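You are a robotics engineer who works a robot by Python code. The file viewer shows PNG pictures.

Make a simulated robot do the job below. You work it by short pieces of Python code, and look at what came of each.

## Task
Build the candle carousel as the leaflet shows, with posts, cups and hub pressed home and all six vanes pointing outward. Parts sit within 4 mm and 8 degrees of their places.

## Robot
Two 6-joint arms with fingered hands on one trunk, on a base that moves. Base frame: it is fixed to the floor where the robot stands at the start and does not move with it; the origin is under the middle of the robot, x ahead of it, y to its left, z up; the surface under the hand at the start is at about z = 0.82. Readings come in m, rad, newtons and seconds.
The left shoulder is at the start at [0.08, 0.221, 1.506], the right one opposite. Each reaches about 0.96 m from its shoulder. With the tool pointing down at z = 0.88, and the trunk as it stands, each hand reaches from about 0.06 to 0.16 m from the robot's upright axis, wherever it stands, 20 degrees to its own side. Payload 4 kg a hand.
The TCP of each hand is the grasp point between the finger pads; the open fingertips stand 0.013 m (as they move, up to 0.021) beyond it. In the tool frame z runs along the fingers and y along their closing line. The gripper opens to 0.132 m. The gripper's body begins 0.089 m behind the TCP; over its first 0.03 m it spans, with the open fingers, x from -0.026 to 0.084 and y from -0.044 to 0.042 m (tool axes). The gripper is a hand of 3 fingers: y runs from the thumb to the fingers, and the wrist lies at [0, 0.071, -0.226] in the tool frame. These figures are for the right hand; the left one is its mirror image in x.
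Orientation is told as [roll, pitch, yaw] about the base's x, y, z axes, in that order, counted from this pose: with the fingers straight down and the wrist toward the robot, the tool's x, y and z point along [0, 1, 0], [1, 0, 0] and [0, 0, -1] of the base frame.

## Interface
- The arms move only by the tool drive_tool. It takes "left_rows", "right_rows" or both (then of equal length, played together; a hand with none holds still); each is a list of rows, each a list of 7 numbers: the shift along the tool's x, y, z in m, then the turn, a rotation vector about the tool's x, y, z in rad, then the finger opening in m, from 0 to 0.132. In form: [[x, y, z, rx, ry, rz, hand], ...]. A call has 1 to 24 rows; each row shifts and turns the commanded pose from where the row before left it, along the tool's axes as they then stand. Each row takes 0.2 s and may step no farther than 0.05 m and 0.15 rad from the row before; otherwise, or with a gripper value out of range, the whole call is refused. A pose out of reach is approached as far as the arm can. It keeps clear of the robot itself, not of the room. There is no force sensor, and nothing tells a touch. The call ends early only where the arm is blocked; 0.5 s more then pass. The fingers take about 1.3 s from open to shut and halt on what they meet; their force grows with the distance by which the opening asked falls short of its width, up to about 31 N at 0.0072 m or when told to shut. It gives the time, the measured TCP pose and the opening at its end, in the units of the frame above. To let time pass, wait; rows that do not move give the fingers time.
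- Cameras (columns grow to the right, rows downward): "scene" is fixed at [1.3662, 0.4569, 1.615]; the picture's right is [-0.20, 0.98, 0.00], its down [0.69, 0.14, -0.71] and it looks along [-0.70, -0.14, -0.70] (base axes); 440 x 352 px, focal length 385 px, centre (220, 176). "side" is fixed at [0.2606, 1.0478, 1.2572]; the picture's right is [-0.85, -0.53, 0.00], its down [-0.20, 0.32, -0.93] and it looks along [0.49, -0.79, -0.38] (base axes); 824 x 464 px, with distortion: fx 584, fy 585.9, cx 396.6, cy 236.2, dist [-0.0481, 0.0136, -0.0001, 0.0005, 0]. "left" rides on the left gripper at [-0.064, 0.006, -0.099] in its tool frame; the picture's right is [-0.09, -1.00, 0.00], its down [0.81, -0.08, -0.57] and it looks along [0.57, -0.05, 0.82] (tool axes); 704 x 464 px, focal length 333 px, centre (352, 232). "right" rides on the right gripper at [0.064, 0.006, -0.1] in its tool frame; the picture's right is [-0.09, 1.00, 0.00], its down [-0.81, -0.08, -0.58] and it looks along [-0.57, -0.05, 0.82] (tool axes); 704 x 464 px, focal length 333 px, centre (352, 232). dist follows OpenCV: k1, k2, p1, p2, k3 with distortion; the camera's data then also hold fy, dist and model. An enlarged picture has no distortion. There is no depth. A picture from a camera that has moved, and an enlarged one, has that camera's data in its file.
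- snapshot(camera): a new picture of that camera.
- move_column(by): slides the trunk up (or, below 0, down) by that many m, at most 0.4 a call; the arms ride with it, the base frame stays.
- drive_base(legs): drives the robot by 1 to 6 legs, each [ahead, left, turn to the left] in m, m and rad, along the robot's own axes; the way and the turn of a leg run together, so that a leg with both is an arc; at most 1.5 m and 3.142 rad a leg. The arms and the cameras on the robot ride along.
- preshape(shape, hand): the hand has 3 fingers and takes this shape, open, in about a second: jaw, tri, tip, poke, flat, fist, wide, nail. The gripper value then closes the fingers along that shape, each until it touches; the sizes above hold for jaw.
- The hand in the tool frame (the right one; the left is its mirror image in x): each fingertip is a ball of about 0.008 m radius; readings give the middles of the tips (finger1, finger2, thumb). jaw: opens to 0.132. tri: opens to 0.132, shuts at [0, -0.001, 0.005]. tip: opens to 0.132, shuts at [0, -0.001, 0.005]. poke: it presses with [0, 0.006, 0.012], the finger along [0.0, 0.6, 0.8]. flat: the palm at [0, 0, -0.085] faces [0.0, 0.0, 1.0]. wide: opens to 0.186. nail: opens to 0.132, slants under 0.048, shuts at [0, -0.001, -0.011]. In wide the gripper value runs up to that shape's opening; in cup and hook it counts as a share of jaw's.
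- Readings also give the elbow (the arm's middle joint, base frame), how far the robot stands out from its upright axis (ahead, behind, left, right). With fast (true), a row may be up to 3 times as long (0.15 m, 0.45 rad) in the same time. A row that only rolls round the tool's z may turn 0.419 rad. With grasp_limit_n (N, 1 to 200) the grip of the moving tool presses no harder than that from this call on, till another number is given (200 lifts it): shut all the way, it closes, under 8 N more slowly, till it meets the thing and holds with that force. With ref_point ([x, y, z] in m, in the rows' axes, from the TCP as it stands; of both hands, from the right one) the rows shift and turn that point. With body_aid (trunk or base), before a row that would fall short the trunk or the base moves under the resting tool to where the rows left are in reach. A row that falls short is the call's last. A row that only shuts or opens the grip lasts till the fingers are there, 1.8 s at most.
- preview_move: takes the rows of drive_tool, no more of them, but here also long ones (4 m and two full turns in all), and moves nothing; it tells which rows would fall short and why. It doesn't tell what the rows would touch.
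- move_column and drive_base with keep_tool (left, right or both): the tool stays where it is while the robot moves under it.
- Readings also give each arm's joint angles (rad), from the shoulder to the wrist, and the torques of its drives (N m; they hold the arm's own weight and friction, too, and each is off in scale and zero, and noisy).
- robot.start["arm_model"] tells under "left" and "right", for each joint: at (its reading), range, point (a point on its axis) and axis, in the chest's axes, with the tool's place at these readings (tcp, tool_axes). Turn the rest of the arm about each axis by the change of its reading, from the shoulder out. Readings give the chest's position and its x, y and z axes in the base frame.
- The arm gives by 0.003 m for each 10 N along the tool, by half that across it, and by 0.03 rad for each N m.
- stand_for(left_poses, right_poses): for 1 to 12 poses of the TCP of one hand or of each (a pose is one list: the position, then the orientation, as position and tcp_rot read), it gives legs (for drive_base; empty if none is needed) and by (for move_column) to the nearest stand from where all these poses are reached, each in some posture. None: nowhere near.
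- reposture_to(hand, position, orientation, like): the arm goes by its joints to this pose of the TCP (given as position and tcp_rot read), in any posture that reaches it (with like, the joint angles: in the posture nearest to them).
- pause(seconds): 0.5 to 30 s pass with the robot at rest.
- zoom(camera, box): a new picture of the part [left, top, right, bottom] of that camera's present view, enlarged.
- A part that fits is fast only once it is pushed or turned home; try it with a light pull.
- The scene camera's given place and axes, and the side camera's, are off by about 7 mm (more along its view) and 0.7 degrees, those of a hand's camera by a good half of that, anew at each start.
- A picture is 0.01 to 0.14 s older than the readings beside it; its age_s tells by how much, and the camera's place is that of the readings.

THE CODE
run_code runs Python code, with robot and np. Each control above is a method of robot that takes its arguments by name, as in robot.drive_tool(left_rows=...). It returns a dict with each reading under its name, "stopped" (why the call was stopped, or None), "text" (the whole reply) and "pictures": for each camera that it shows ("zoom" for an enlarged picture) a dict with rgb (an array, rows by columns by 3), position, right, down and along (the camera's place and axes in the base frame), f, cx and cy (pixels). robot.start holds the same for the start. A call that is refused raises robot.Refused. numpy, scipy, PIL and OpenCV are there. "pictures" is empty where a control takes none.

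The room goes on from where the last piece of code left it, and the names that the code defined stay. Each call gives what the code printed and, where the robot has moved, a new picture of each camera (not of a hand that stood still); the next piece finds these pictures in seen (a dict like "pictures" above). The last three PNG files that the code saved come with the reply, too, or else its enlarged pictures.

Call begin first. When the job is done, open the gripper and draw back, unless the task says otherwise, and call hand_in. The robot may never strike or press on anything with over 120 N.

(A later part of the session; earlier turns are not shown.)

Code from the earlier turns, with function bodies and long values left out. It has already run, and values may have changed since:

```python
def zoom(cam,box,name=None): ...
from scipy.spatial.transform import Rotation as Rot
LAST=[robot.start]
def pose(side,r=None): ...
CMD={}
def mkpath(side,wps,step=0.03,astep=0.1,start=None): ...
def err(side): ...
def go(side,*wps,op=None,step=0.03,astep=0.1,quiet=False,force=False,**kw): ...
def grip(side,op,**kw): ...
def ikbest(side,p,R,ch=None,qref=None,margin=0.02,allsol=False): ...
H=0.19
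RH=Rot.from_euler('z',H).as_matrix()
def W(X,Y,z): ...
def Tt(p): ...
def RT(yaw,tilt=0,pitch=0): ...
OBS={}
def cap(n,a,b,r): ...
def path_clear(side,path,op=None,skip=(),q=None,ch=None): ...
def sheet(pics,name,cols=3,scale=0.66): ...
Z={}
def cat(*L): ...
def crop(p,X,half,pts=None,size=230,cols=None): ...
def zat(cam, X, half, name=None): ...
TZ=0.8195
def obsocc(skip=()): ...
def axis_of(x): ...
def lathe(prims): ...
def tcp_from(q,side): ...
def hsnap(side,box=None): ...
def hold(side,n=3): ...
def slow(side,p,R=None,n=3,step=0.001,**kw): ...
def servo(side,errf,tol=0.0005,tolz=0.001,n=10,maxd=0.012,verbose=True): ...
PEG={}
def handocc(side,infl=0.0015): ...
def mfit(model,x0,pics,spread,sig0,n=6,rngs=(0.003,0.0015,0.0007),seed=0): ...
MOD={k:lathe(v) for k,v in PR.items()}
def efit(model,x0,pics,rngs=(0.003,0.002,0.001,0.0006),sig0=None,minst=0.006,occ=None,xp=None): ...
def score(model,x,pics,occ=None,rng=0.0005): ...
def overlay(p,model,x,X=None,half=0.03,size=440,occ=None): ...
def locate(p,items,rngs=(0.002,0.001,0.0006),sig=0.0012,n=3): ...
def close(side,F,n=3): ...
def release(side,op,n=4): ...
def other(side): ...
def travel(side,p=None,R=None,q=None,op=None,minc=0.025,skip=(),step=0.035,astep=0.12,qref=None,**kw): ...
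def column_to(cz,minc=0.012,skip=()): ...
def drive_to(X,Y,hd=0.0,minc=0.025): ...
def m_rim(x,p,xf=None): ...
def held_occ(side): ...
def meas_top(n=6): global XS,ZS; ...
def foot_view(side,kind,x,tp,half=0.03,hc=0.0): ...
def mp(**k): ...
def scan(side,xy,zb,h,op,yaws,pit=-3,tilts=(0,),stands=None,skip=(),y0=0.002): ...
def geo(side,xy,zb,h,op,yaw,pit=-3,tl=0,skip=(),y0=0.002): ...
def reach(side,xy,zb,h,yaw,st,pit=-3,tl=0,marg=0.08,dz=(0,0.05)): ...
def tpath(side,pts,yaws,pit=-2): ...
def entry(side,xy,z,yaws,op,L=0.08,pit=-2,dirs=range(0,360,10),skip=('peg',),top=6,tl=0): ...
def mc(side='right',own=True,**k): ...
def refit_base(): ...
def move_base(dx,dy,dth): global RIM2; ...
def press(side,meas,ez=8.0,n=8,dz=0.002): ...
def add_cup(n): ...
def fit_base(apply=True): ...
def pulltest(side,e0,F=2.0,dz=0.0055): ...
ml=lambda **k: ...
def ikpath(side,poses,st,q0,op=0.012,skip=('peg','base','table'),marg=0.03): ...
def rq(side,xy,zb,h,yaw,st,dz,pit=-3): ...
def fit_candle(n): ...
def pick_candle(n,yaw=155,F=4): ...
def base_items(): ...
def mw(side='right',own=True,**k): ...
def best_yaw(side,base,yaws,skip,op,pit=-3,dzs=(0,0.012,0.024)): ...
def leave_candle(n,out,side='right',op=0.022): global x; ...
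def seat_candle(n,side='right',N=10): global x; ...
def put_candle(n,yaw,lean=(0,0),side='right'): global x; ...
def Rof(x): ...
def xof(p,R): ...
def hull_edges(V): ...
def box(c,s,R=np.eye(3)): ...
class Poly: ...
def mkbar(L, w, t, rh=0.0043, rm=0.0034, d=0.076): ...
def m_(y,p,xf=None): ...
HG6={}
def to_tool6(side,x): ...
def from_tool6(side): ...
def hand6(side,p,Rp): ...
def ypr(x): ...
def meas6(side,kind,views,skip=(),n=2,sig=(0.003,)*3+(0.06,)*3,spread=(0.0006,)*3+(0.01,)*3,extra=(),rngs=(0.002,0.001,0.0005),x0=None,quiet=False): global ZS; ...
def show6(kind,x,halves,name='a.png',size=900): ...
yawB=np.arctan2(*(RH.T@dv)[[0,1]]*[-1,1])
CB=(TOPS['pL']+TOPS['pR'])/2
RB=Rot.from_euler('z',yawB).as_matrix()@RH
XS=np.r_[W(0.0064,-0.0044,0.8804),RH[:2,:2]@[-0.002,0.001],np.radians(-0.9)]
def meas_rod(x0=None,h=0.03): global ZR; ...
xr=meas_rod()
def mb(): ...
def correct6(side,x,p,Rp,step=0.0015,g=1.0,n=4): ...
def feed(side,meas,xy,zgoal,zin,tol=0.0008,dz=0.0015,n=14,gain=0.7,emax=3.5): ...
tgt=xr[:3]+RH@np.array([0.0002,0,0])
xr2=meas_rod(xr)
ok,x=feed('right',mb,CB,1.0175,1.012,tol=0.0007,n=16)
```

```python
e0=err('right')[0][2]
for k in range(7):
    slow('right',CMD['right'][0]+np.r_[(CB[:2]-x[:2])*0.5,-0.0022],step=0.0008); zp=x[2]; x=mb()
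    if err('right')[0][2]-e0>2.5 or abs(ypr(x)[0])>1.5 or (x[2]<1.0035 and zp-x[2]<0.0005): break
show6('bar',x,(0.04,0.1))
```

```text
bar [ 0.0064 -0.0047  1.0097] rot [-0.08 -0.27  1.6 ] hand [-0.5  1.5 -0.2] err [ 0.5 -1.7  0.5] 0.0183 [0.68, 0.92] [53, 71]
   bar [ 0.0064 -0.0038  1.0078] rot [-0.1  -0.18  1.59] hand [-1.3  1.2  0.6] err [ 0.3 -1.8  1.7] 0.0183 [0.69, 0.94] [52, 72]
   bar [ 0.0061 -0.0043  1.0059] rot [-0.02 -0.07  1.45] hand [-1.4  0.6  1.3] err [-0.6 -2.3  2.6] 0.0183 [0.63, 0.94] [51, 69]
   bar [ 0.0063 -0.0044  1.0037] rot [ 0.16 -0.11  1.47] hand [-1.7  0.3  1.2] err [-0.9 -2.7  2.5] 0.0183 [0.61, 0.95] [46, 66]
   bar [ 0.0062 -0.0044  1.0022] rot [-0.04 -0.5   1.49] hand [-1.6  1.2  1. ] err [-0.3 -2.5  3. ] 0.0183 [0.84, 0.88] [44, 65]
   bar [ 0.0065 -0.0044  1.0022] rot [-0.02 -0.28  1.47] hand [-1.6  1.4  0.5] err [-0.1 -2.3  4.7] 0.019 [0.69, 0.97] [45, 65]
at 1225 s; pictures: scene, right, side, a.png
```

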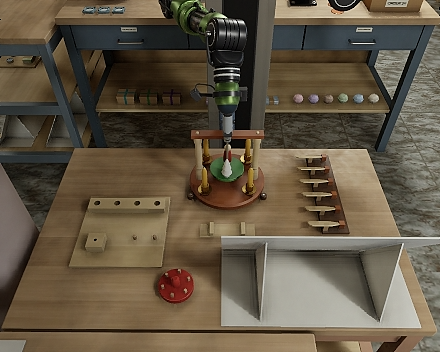

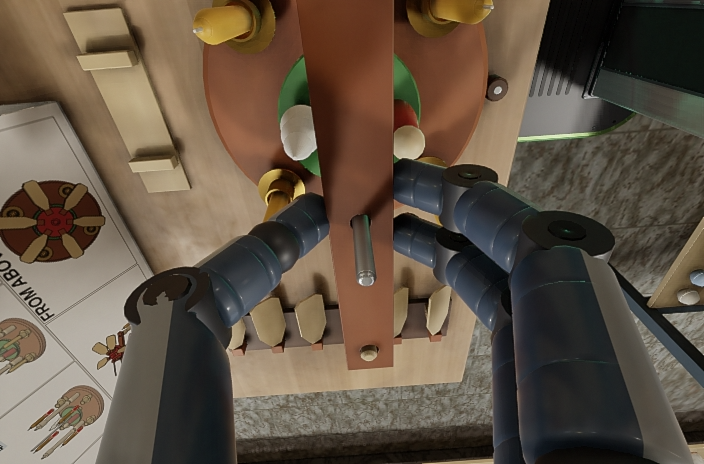

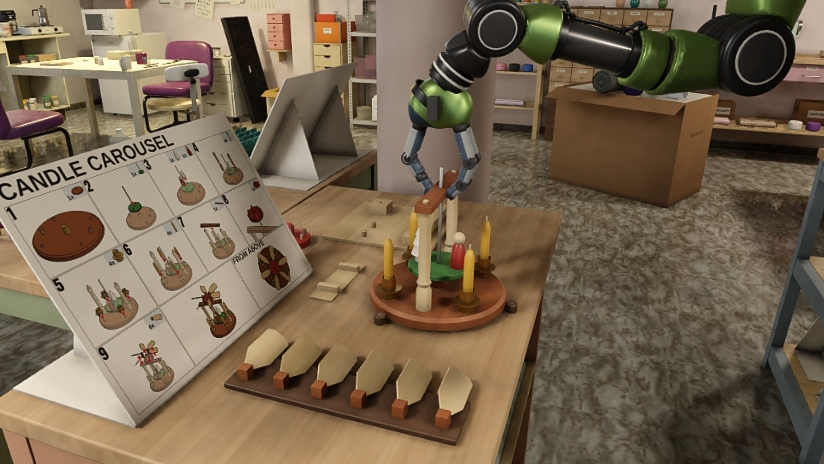

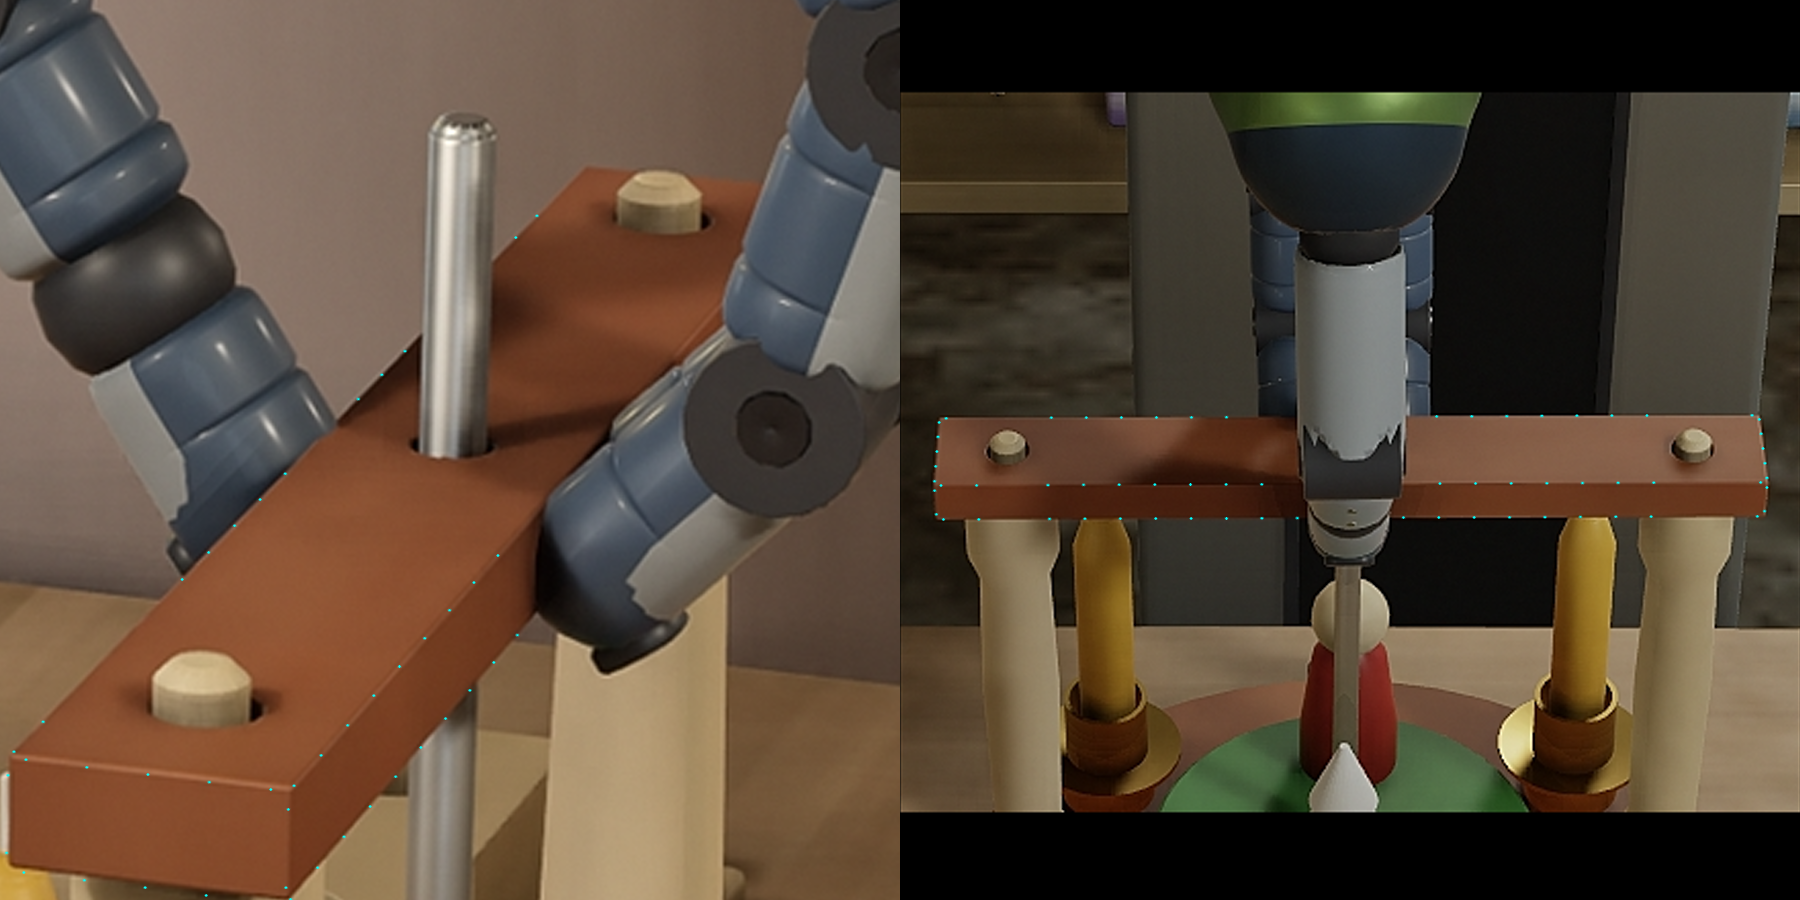

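```python
XBAR=x.copy()
slow('right',CMD['right'][0]+[0,0,0.002],step=0.001)
release('right',0.04); grip('right',0.04,grasp_limit_n=200,quiet=True)
slow('right',CMD['right'][0]+[0,0,0.06],step=0.005)
for i,xx in enumerate((-0.006,0.006)): cap(f'bar{i}',XBAR[:3]+Rof(XBAR)@[xx,-0.086,-0.005],XBAR[:3]+Rof(XBAR)@[xx,0.086,-0.005],0.0075)
wps=[(W(0.06,-0.12,1.07),RT(165,0,-2)),(W(0.14,-0.2,1.07),RT(140,0,-2))]
b,w=path_clear('right',mkpath('right',wps,0.01),0.04); print(b,w); assert b[0]>0.012 and w<0.001
go('right',*wps,step=0.02)
XHc=W(0.339,-0.116,0.835)
zs=[zat('side',XHc,0.045),zat('scene',XHc,0.05)]
print(Z['far1'].keys())
sheet([crop(z_,XHc,0.05,np.zeros((0,3)),650) for z_ in zs+[Z['far1']]],'a.png',cols=3,scale=1)
```

```text
(0.0209, 'spindle', 1) 2.4511225817645738e-11
right at [0.7981 0.1493 1.0718] err mm/deg [ 1.85 -1.74  1.8 ] [ 0.07 -0.1   0.14] open 0.0383
dict_keys(['position', 'right', 'down', 'along', 'f', 'cx', 'cy', 'age_s', 'rgb', 'occ', '_f0.7'])
at 1235 s; pictures: scene, right, side, a.png
```

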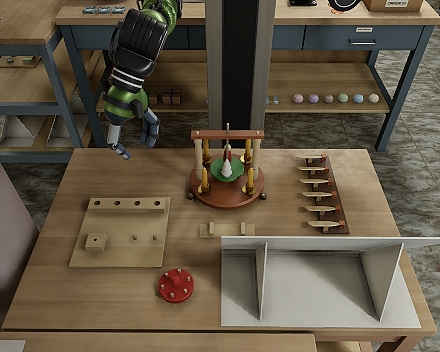

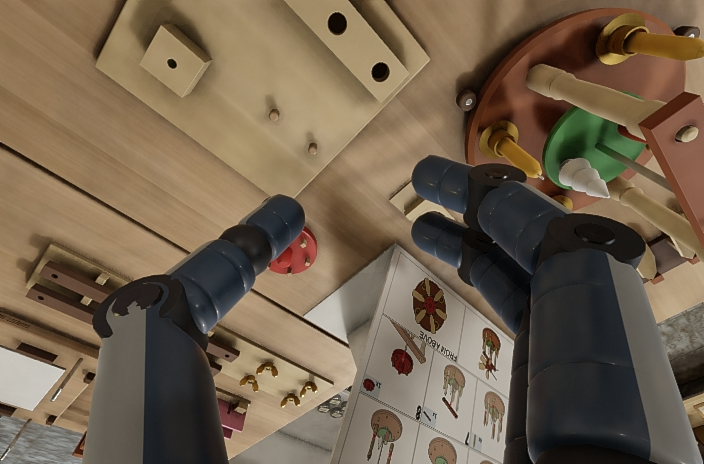

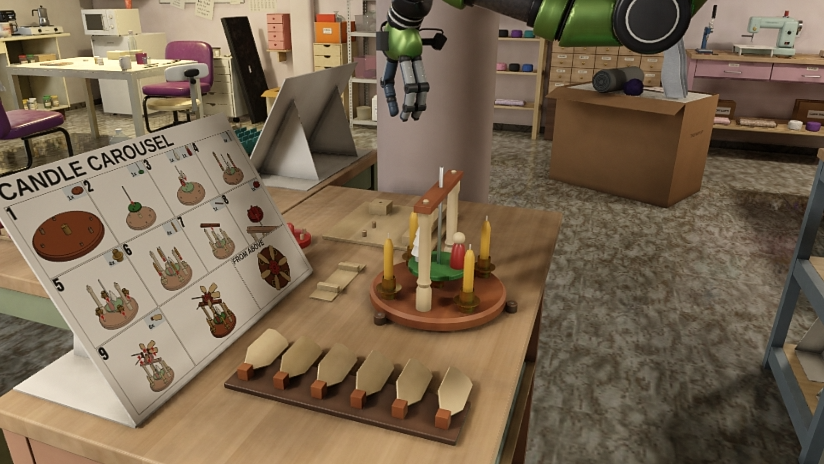

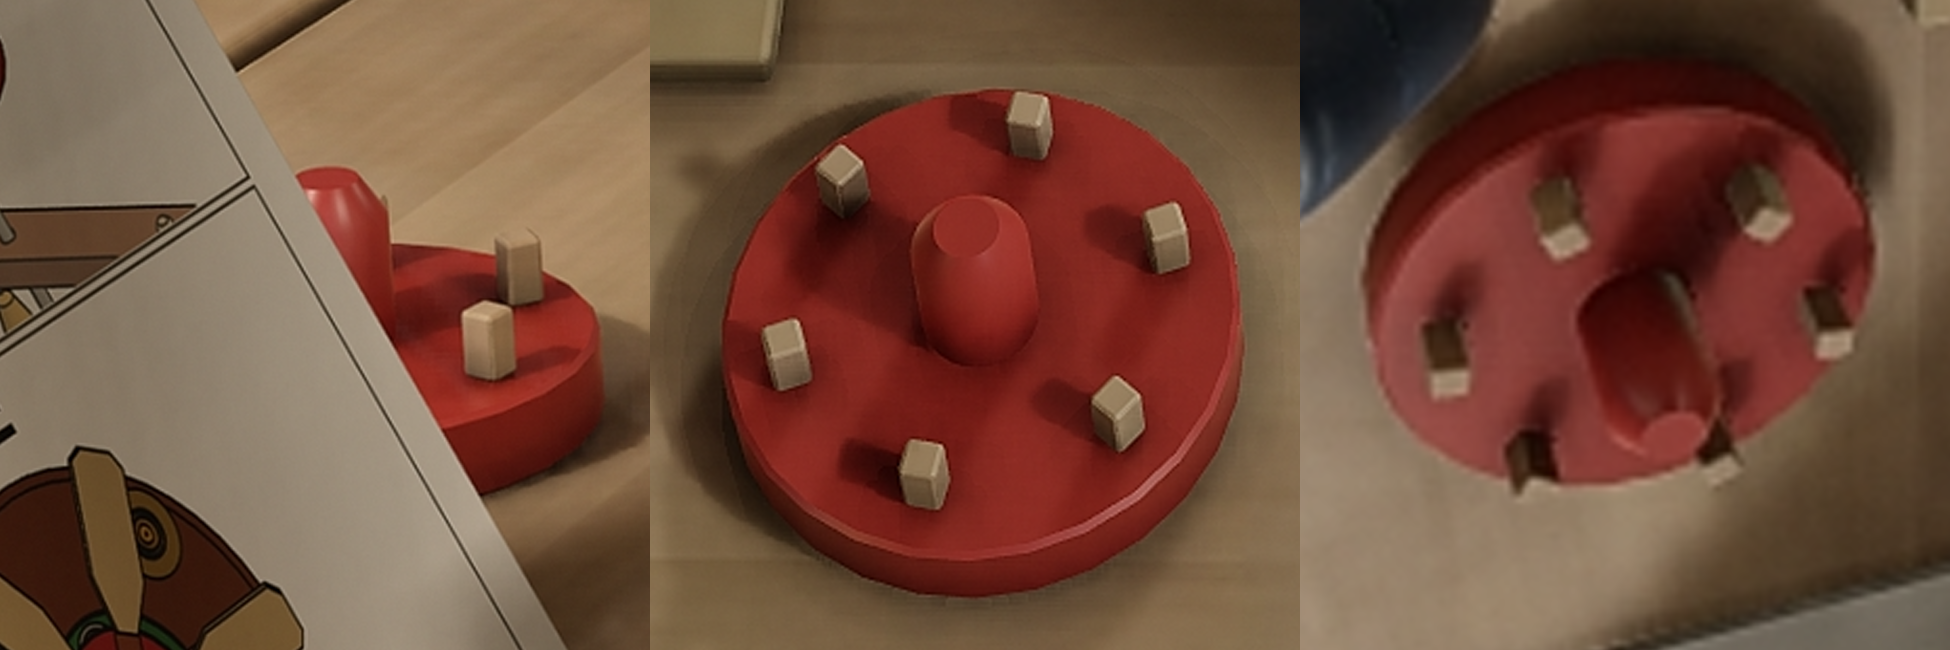

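```python
def x5(x):
    a=Rof(x)[:,2]; return np.r_[x[:3],a[:2]/a[2]]
def Rz(a): return Rot.from_euler('z',a).as_matrix()
def prism(r,z0,z1,n=16,r1=None):
    t=np.arange(n)*2*np.pi/n; r1=r if r1 is None else r1
    return np.r_[np.c_[r*np.cos(t),r*np.sin(t),np.full(n,z0)],np.c_[r1*np.cos(t),r1*np.sin(t),np.full(n,z1)]]
class Hub:
    def __init__(s,d):
        s.d=d; Rd,td,rb,hb,rt,ht,Rp,a,hp=d
        s.poly=Poly([box(Rz(k*np.pi/3)@[Rp,0,hp/2],[a,a,hp],Rz(k*np.pi/3)) for k in range(6)],ds=0.0022,trim=0.0012,solids=[prism(rb,0,hb),prism(rb,hb,ht,16,rt)])
        s.loc=np.array([Rz(-k*np.pi/3)@p-[Rp,0,0] for p,k in zip(s.poly.P,s.poly.K)])/[a,a,hp]
    def lat(s,d):
        Rd,td,rb,hb,rt,ht=d[:6]
        return lathe([('circ',-0.0004,Rd-0.0003,'far',85,30),('circ',-td+0.0004,Rd-0.0003,'near',75,24),('cyl',-td+0.002,-0.002,Rd,Rd,3),('cyl',0.002,hb-0.001,rb,rb,6),('circ',ht,rt,'far',80,6),('circ',0,rb,'near',70,7)])
    def __call__(s,x,p,xf=None):
        d=x[6:] if len(x)>6 else s.d; R=Rof(x)
        P=s.poly.P
        if len(x)>6:
            L=s.loc*[d[7],d[7],d[8]]+[d[6],0,0]; an=s.poly.K*np.pi/3
            P=np.c_[L[:,0]*np.cos(an)-L[:,1]*np.sin(an),L[:,0]*np.sin(an)+L[:,1]*np.cos(an),L[:,2]]
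        return cat((P@R.T+x[:3],s.poly.T@R.T),s.lat(d)(x5(x),p))
    def vis(s,x,p,P=None):
        Pl=s.lat(s.d)(x5(x),p)[0]; R=Rof(x); o=R.T@(p['position']-x[:3]); Q=(Pl-x[:3])@R; Dn=o-Q; Dn/=np.linalg.norm(Dn,axis=1,keepdims=True); ok=np.ones(len(Q),bool)
        for k,eq in enumerate(s.poly.eqs):
            f0=Q@eq[:,:3].T+eq[:,3]+(0.0008 if k>=6 else -0.0008); dd=Dn@eq[:,:3].T
            with np.errstate(all='ignore'): t=-f0/dd
            ok&=~(np.where(dd>0,t,1e9).min(1)>np.maximum(np.where(dd<0,t,-1e9).max(1),0)+1e-5)
        return np.r_[s.poly.vis(x,p),ok]
sc=zs[1]; u=lambda px:None
d0=np.array([0.039,0.012,0.0095,0.019,0.005,0.025,0.030,0.0058,0.011]); HB=Hub(d0)
occ=np.r_[handocc('right'),handocc('left'),obsocc(('hub',))]
for z_ in zs: z_['occ']=occ
best=None
for a0 in np.radians(np.arange(0,60,6)):
    x0=np.r_[W(0.339,-0.116,0.8315),0,0,a0]
    try: xx,info=efit(HB,x0,zs,(0.004,0.002,0.001),[0.005,0.005,0.001,0.003,0.003,0.1])
    except Exception as e: print(e); continue
    s_=score(HB,xx,zs)
    if best is None or s_>best[0]: best=(s_,xx,info)
print(best[0],Tt(best[1][:3]),ypr(best[1]),best[2])
y,info=mfit(HB,np.r_[best[1],d0],zs,np.r_[[0.0003]*3,0,0,0.005,[0.0004]*9],[0.003]*3+[0.002,0.002,0.05]+[0.002]*9,n=4,rngs=(0.002,0.001,0.0005))
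print(Tt(y[:3]),ypr(y),(y[6:]*1000).round(1),info)
sheet([overlay(z_,HB,y,y[:3],0.045,900) for z_ in zs],'a.png',cols=2,scale=1)
```

```text
143.0682112282876 [ 0.3367 -0.1154  0.834 ] [-0.01  0.44 50.36] {'n': [59, 204], 'inl': [0.56, 0.31], 'sd': array([0.06, 0.04, 0.07, 1.81, 3.01, 1.7 ])}
[ 0.3365 -0.1154  0.8341] [ 0.    0.23 50.42] [39.8 14.3  9.  19.   4.8 27.2 30.   5.5 10.1] {'n': [61, 205], 'inl': [0.66, 0.79], 'sd': array([0.04, 0.03, 0.1 , 1.61, 2.82, 0.96, 0.05, 0.15, 0.04, 2.  , 0.14, 0.41, 0.03, 0.04, 0.1 ]), 'score': 218.8}
at 1235 s; pictures: a.png
```

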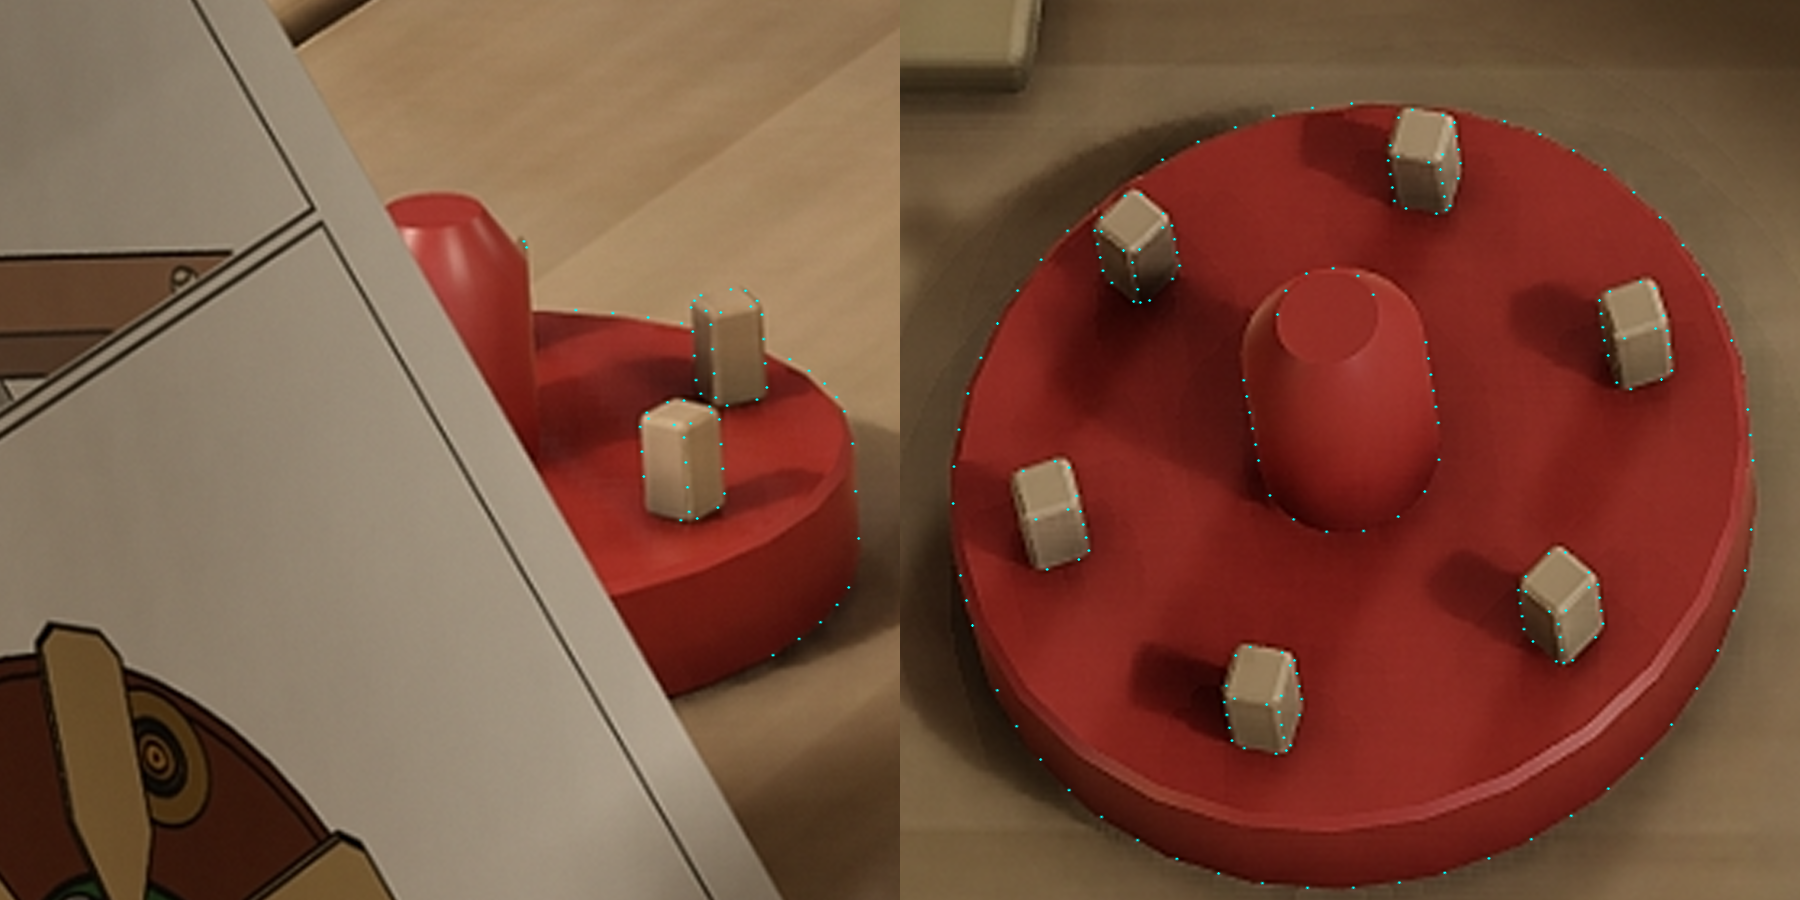

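```python
DH=np.array([0.0398,0.0142,0.009,0.021,0.0048,0.0275,0.030,0.0055,0.0101]); MOD['hub']=Hub(DH); xH=y[:6].copy(); xH[3:5]=0
for st in [(-0.43,0.031,1.3),(-0.43,0.031,1.35),(-0.43,0.1,1.33)]:
    o=scan('right',xH,xH[2],-0.007,0.095,range(-180,180,15),pit=-1,stands=[st],skip=('hub','table'),y0=0)
    print(st,[(a[0],a[4][0]) for a in o])
a=zoom('side',[90,230,200,400]); b=zoom('side',[230,170,320,300]); c=zoom('side',[180,270,260,350])
sheet([a,b,c],'a.png',cols=2,scale=1.1)
```

```text
(-0.43, 0.031, 1.3) [(-165, ('bar0', 0.013)), (-150, ('bar0', 0.023)), (-135, ('bar0', 0.035)), (-120, ('leafback', 0.041)), (-105, ('leafback', 0.04)), (120, ('leaf0', 0.007)), (135, ('postR', 0.014)), (150, ('postR', 0.004)), (165, ('bar0', 0.003))]
(-0.43, 0.031, 1.35) [(-180, ('postR', 0.041)), (-165, ('leaf0', 0.044)), (-150, ('leaf0', 0.042)), (-135, ('leaf0', 0.043)), (-120, ('leafback', 0.041)), (135, ('leaf0', 0.022)), (150, ('leaf0', 0.034)), (165, ('postR', 0.04))]
(-0.43, 0.1, 1.33) [(-165, ('postR', 0.012)), (-150, ('postR', 0.023)), (-135, ('postR', 0.039)), (-120, ('leafback', 0.041)), (120, ('leaf0', 0.007)), (135, ('leaf0', 0.022)), (150, ('postR', 0.009)), (165, ('postR', 0.005))]
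at 1235 s; pictures: a.png
```

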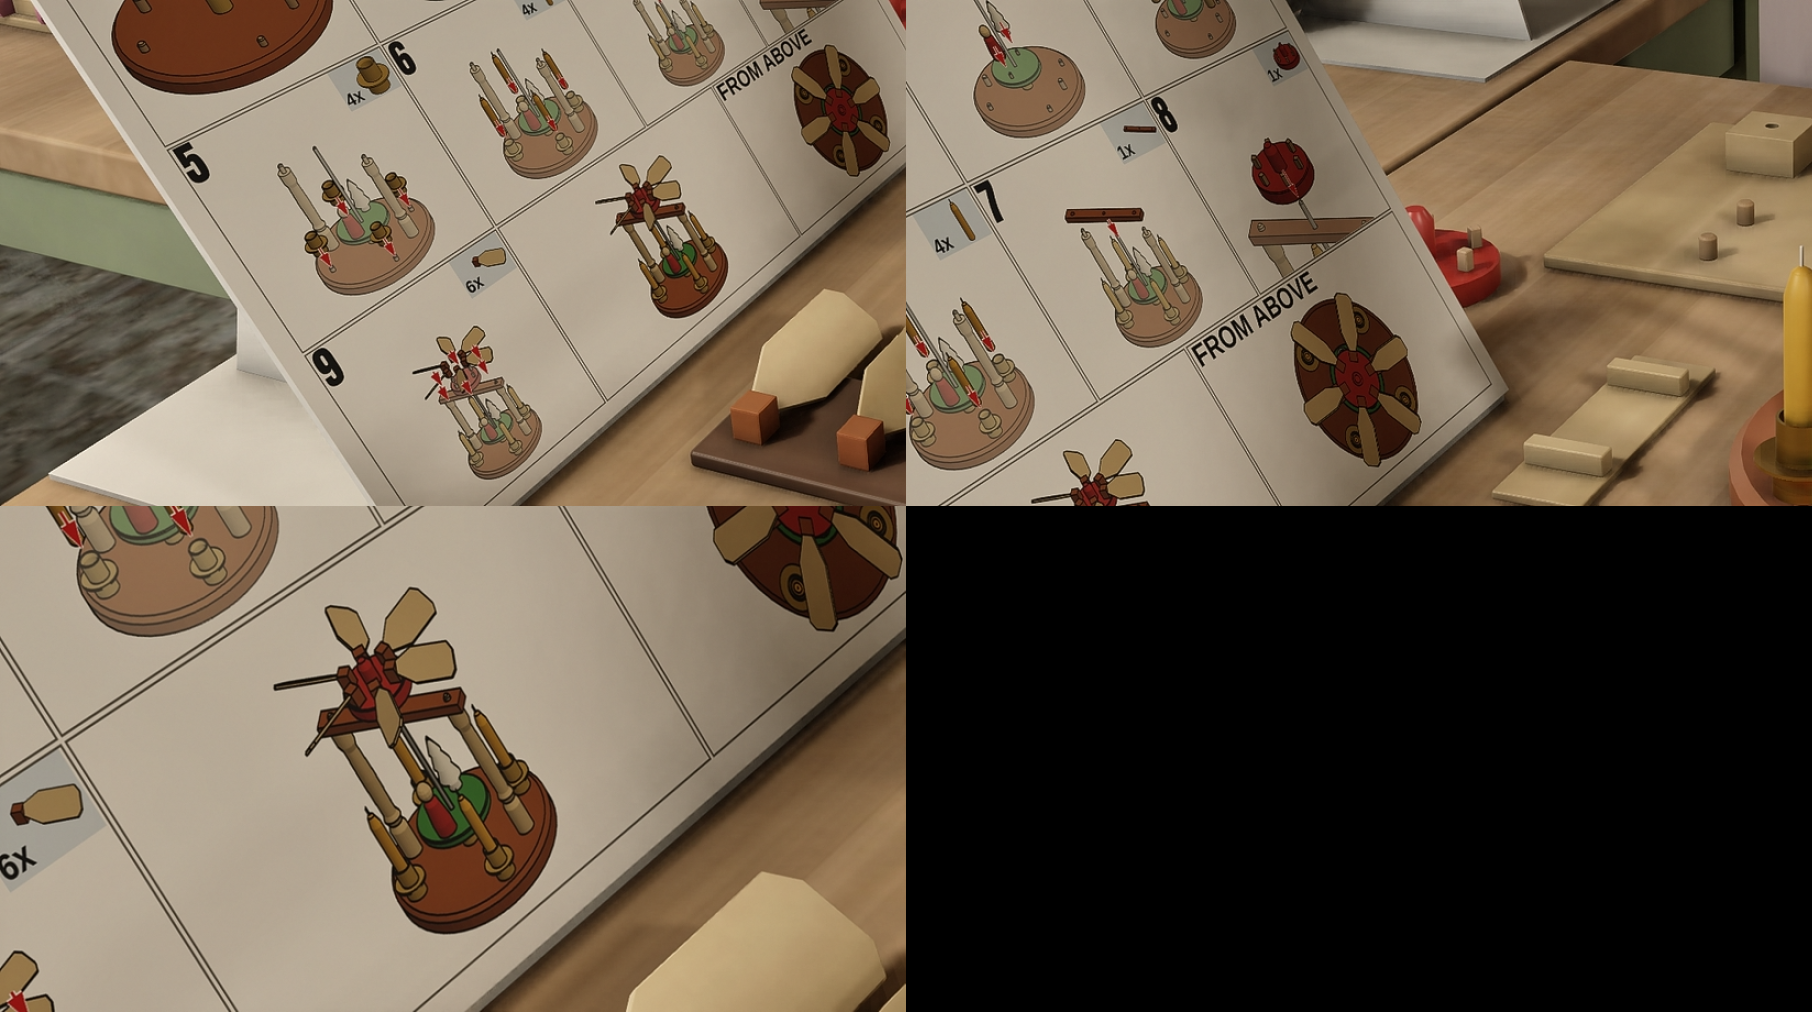

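```python
_=meas_top(2)
MOD['rod']=lathe([('cyl',-0.026,-0.003,0.003,0.003,14),('circ',0,0.002,'far',70,5)])
def meas_rod(x0=None,h=0.02):
    x0=np.r_[XS[:3]+axis_of(XS)*0.152,XS[3:5]] if x0 is None else x0
    occ=np.r_[handocc('right'),handocc('left'),held_occ('right'),held_occ('left')]
    global ZR
    ZR=[zat('side',x0[:3]-[0,0,0.01],h),zat('scene',x0[:3]-[0,0,0.01],h)]
    for z_ in ZR: z_['occ']=occ
    piv=PEG['bush'][:2]
    def m(y,p,xf=None):
        t=(y[:2]-piv)/(y[2]-0.8525); return MOD['rod'](np.r_[y,t],p)
    y,info=mfit(m,x0[:3],ZR,np.array([0.0005,0.0005,0]),(0.003,0.003,0.0005),n=4,rngs=(0.0015,0.0008,0.0004))
    print('   rod tip',Tt(y),info['inl'],info['n']); return np.r_[y,(y[:2]-piv)/(y[2]-0.8525)]
xr=meas_rod()
sheet([overlay(z_,MOD['rod'],xr,xr[:3]-[0,0,0.01],0.025,600) for z_ in ZR],'b.png',cols=2,scale=1)
Rg=RT(160,0,-1); pg=np.r_[xH[:2],TZ+0.0097]-Rg@np.array([0,0.0005,0.0045])
chF=(W(-0.43,0.031,1.35),H)
qh=ikbest('right',pg+[0,0,0.07],Rg,chF,np.array([0,0.6,0,0.9,-0.4,-1.2,-2.6])); print(qh.round(2))
travel('right',q=qh,op=0.1,minc=0.04)
drive_to(-0.43,0.031)
column_to(1.35)
print(Tt(pose('right')[0]))
```

```text
spindle [ 0.0065 -0.0044  0.8805] [-0.003 -0.     1.   ] spin -0.9 [0.55, 0.88, 0.46, 0.79] 372
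   rod tip [ 0.0064 -0.0043  1.0323] [0.93, 1.0] [28, 33]
[-0.15  0.79  0.    0.93 -0.34 -1.13 -2.59]
travel 1 clear 0.115 leaf0
right at [0.8811 0.2641 1.115 ] err mm/deg [ 2.2  -0.31  2.01] [ 0.08  0.14 -0.21] open 0.098
drive clear (0.09920629095882902, 'leaf0')
robot [-0.4334  0.0318  1.5586] 0.012 None
column clear (0.035360805116646216, 'leaf0')
chest [0.192, 0.2696, 1.3521] [-0.603, 0.237]
[ 0.3371 -0.1071  0.9064]
at 1242 s; pictures: scene, right, left, side, b.png
```

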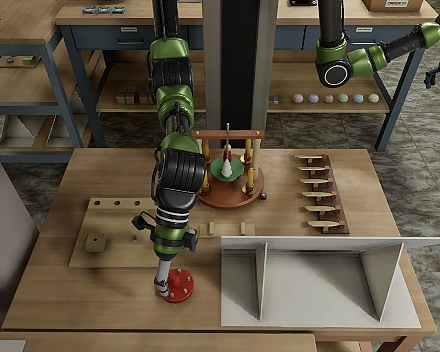

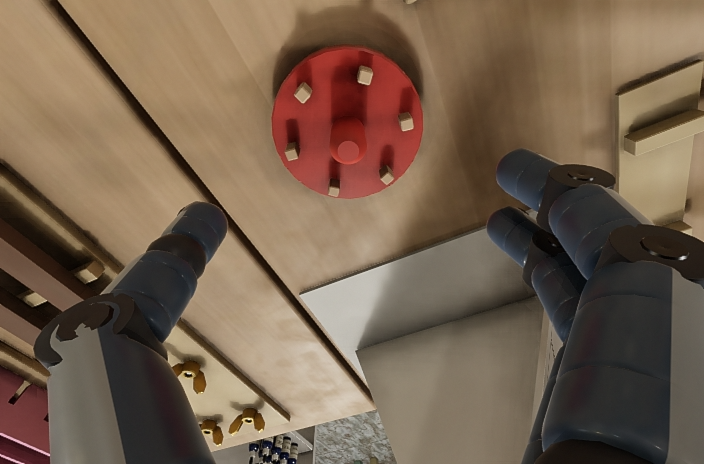

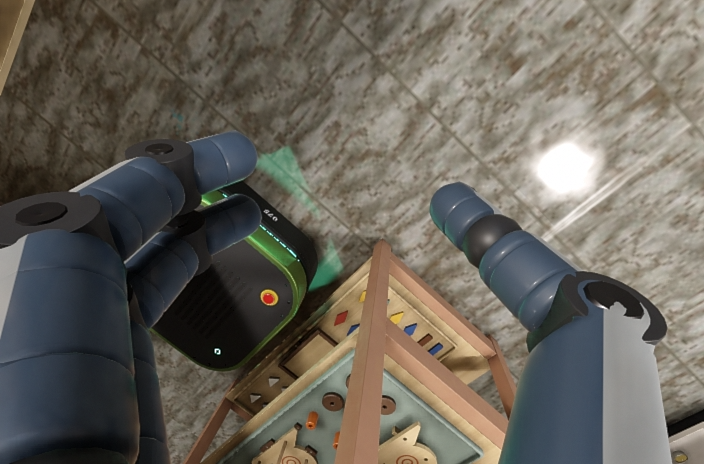

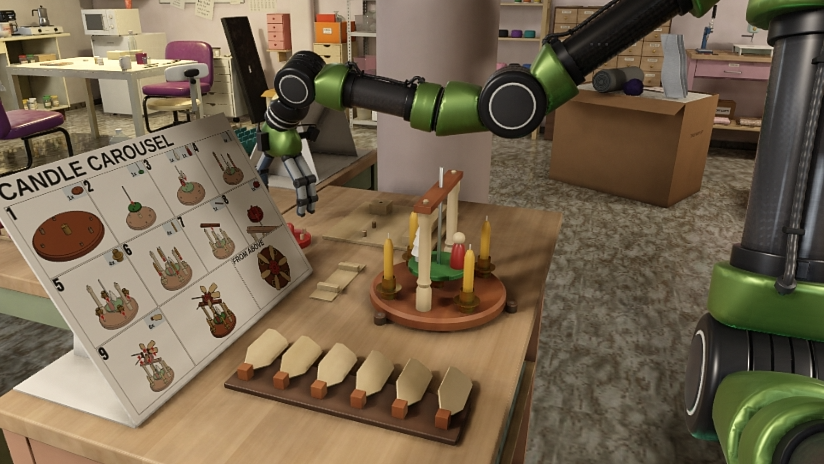

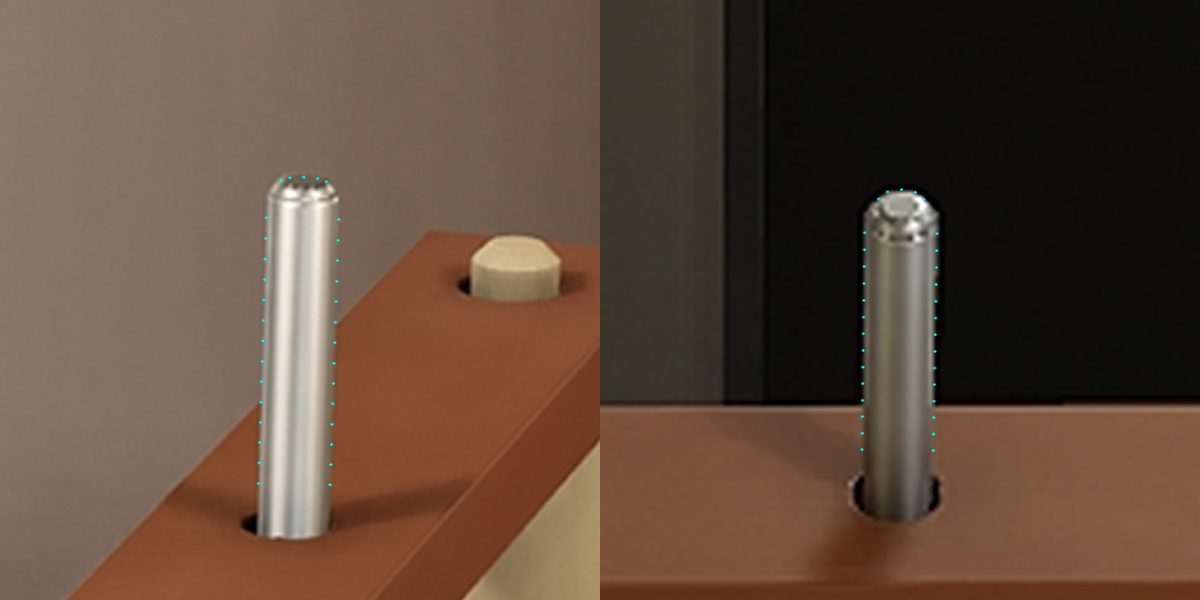

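```python
def descend(side,pg,R,items,stop=0.012,tol=0.0006,tolz=0.0008,box=(232,110,472,290),n=7):
    go(side,(pg+[0,0,stop+0.012],R),step=0.006,quiet=True); slow(side,pg+[0,0,stop],R,step=0.002)
    def e_(dz=0):
        q,dd,info=locate(hsnap(side,list(box)),items); e_.q=q; P,Rr=tcp_from(q,side)
        print('    vis-read',(dd[:3]*1000).round(1),info['inl'],info['n'])
        return (P+Rr[:,2]*0.0045)-(pg+R[:,2]*0.0045+[0,0,dz])
    e=e_(stop); print('  above',(RH.T@e*1000).round(2))
    slow(side,CMD[side][0]-e*[0.8,0.8,0.5]-[0,0,stop],step=0.0012)
    ok=servo(side,e_,tol=tol,tolz=tolz,n=n); return ok,e_.q
print(path_clear('right',mkpath('right',[(pg+[0,0,0.04],Rg),(pg,Rg)],0.01),0.1,('hub','table')))
go('right',(pg+[0,0,0.04],Rg),step=0.01)
ok,q=descend('right',pg+[0,0,0.0004],Rg,[(MOD['hub'],xH)],box=(160,70,540,320),tol=0.0008,tolz=0.0006); print(ok,LAST[0]['right_fingertips'])
P_,R_=tcp_from(q,'right'); print('tips z above table',[round((P_+R_@np.array(t))[2]-TZ,4) for t in LAST[0]['right_fingertips']])
sheet([overlay(q,MOD['hub'],xH,xH[:3],0.06,800),crop(zat('scene',xH[:3],0.06),xH[:3],0.06,np.zeros((0,3)),800)],'a.png',cols=2,scale=1)
```

```text
((0.0378, 'leaf0', 0), np.float64(1.5694202583917458e-08))
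right at [0.9724 0.2708 0.8735] err mm/deg [-1.43 -0.33 -0.19] [0.04 0.26 0.08] open 0.0978
    vis-read [-1.   0.6 -0.2] [0.7] [215]
  above [-1.79  0.29  0.38]
    vis-read [-0.5 -0.4  0.4] [0.68] [218]
  servo 0 [ 1.24  0.6  -0.01]
    vis-read [ 1.  -0.6  1.3] [0.72] [207]
  servo 1 [-0.81  0.53  0.55]
    vis-read [ 0.2 -0.1 -0.2] [0.71] [217]
  servo 2 [-0.25  0.32  0.25]
True [[0.0116, 0.0567, 0.0047], [-0.012, 0.0575, 0.0046], [0.0, -0.0591, 0.0039]]
tips z above table [np.float64(0.0111), np.float64(0.0112), np.float64(0.0099)]
at 1251 s; pictures: scene, right, side, a.png
```

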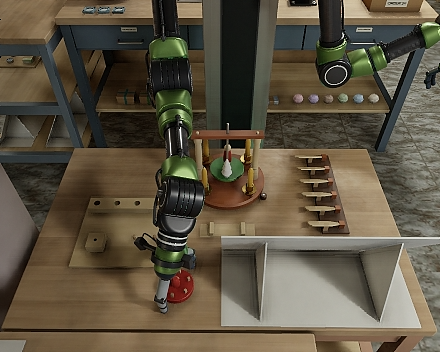

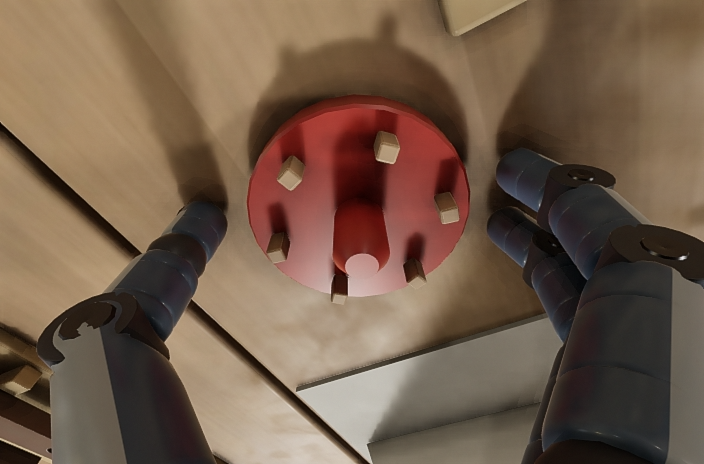

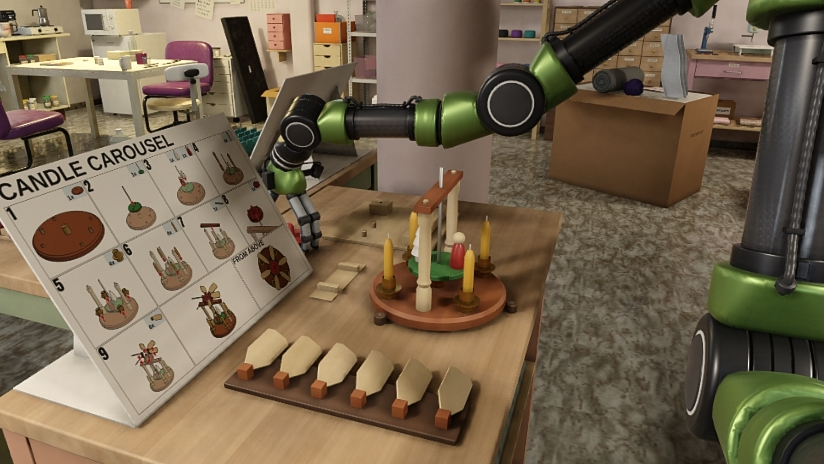

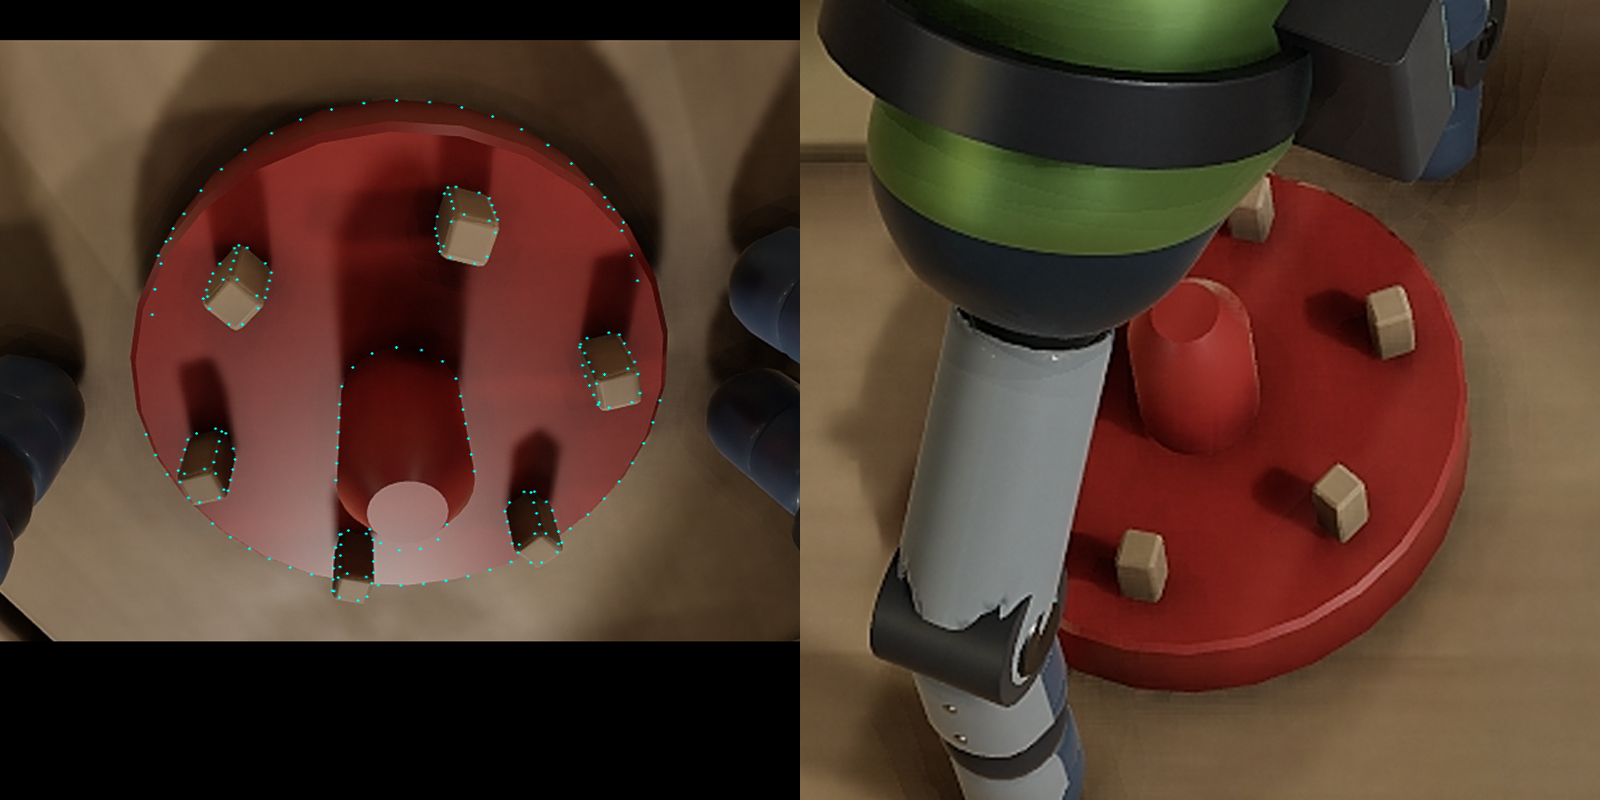

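```python
Rg=RT(160,0,-0.3)
slow('right',CMD['right'][0]-[0,0,0.0011],Rg,step=0.0004)
q,dd,info=locate(hsnap('right',[160,70,540,320]),[(MOD['hub'],xH)]); P_,R_=tcp_from(q,'right'); print('tips z above table',[round((P_+R_@np.array(t))[2]-TZ,4) for t in LAST[0]['right_fingertips']])
HG6['right']=to_tool6('right',xH)
close('right',6); close('right',14)
def own_part(side,kind,box):
    # the held part as the hand camera sees it: pose in the tool frame, free of reading noise
    hp=hsnap(side,list(box)); P,R=tcp_from(hp,side); g=HG6[side]
    x,info=mfit(MOD[kind],xof(P+R@g[0],R@g[1]),[hp],np.r_[[0.0005]*3,[0.01]*3],[0.003]*3+[0.06]*3,n=3,rngs=(0.002,0.001,0.0005))
    g=(R.T@(x[:3]-P),R.T@Rof(x)); own_part.pic=hp; own_part.x=x
    print('   in hand',(g[0]*1000).round(1),'z axis',g[1][:,2].round(3),info['inl'],info['n']); return g
HG6['right']=own_part('right','hub',(160,70,540,320))
del OBS['hub']
slow('right',CMD['right'][0]+[0,0,0.01],step=0.002)
HG6['right']=own_part('right','hub',(160,70,540,320))
slow('right',CMD['right'][0]+[0,0,0.02],step=0.004); hold('right',5)
HG6['right']=own_part('right','hub',(160,70,540,320)); print(LAST[0]['right_opening'],LAST[0]['right_fingertips'])
sheet([overlay(own_part.pic,MOD['hub'],own_part.x,None,0.06,800)],'a.png',cols=1,scale=1)
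```

```text
tips z above table [np.float64(0.009), np.float64(0.0099), np.float64(0.0098)]
closed 0.0714 [[0.0117, 0.0433, 0.006], [-0.0117, 0.043, 0.0052], [-0.0005, -0.0463, 0.0038]]
closed 0.0686 [[0.0123, 0.0419, 0.0047], [-0.012, 0.0416, 0.0053], [-0.0005, -0.0442, 0.0041]]
   in hand [-0.   0.  -2.2] z axis [-0.018  0.032 -0.999] [0.72] [206]
   in hand [-0.   0.  -2.2] z axis [-0.024  0.035 -0.999] [0.72] [202]
   in hand [-0.1 -0.  -2.2] z axis [-0.022  0.035 -0.999] [0.71] [205]
0.0686 [[0.0123, 0.0419, 0.0047], [-0.012, 0.0416, 0.0053], [-0.0005, -0.0442, 0.0041]]
at 1260 s; pictures: scene, right, side, a.png
```

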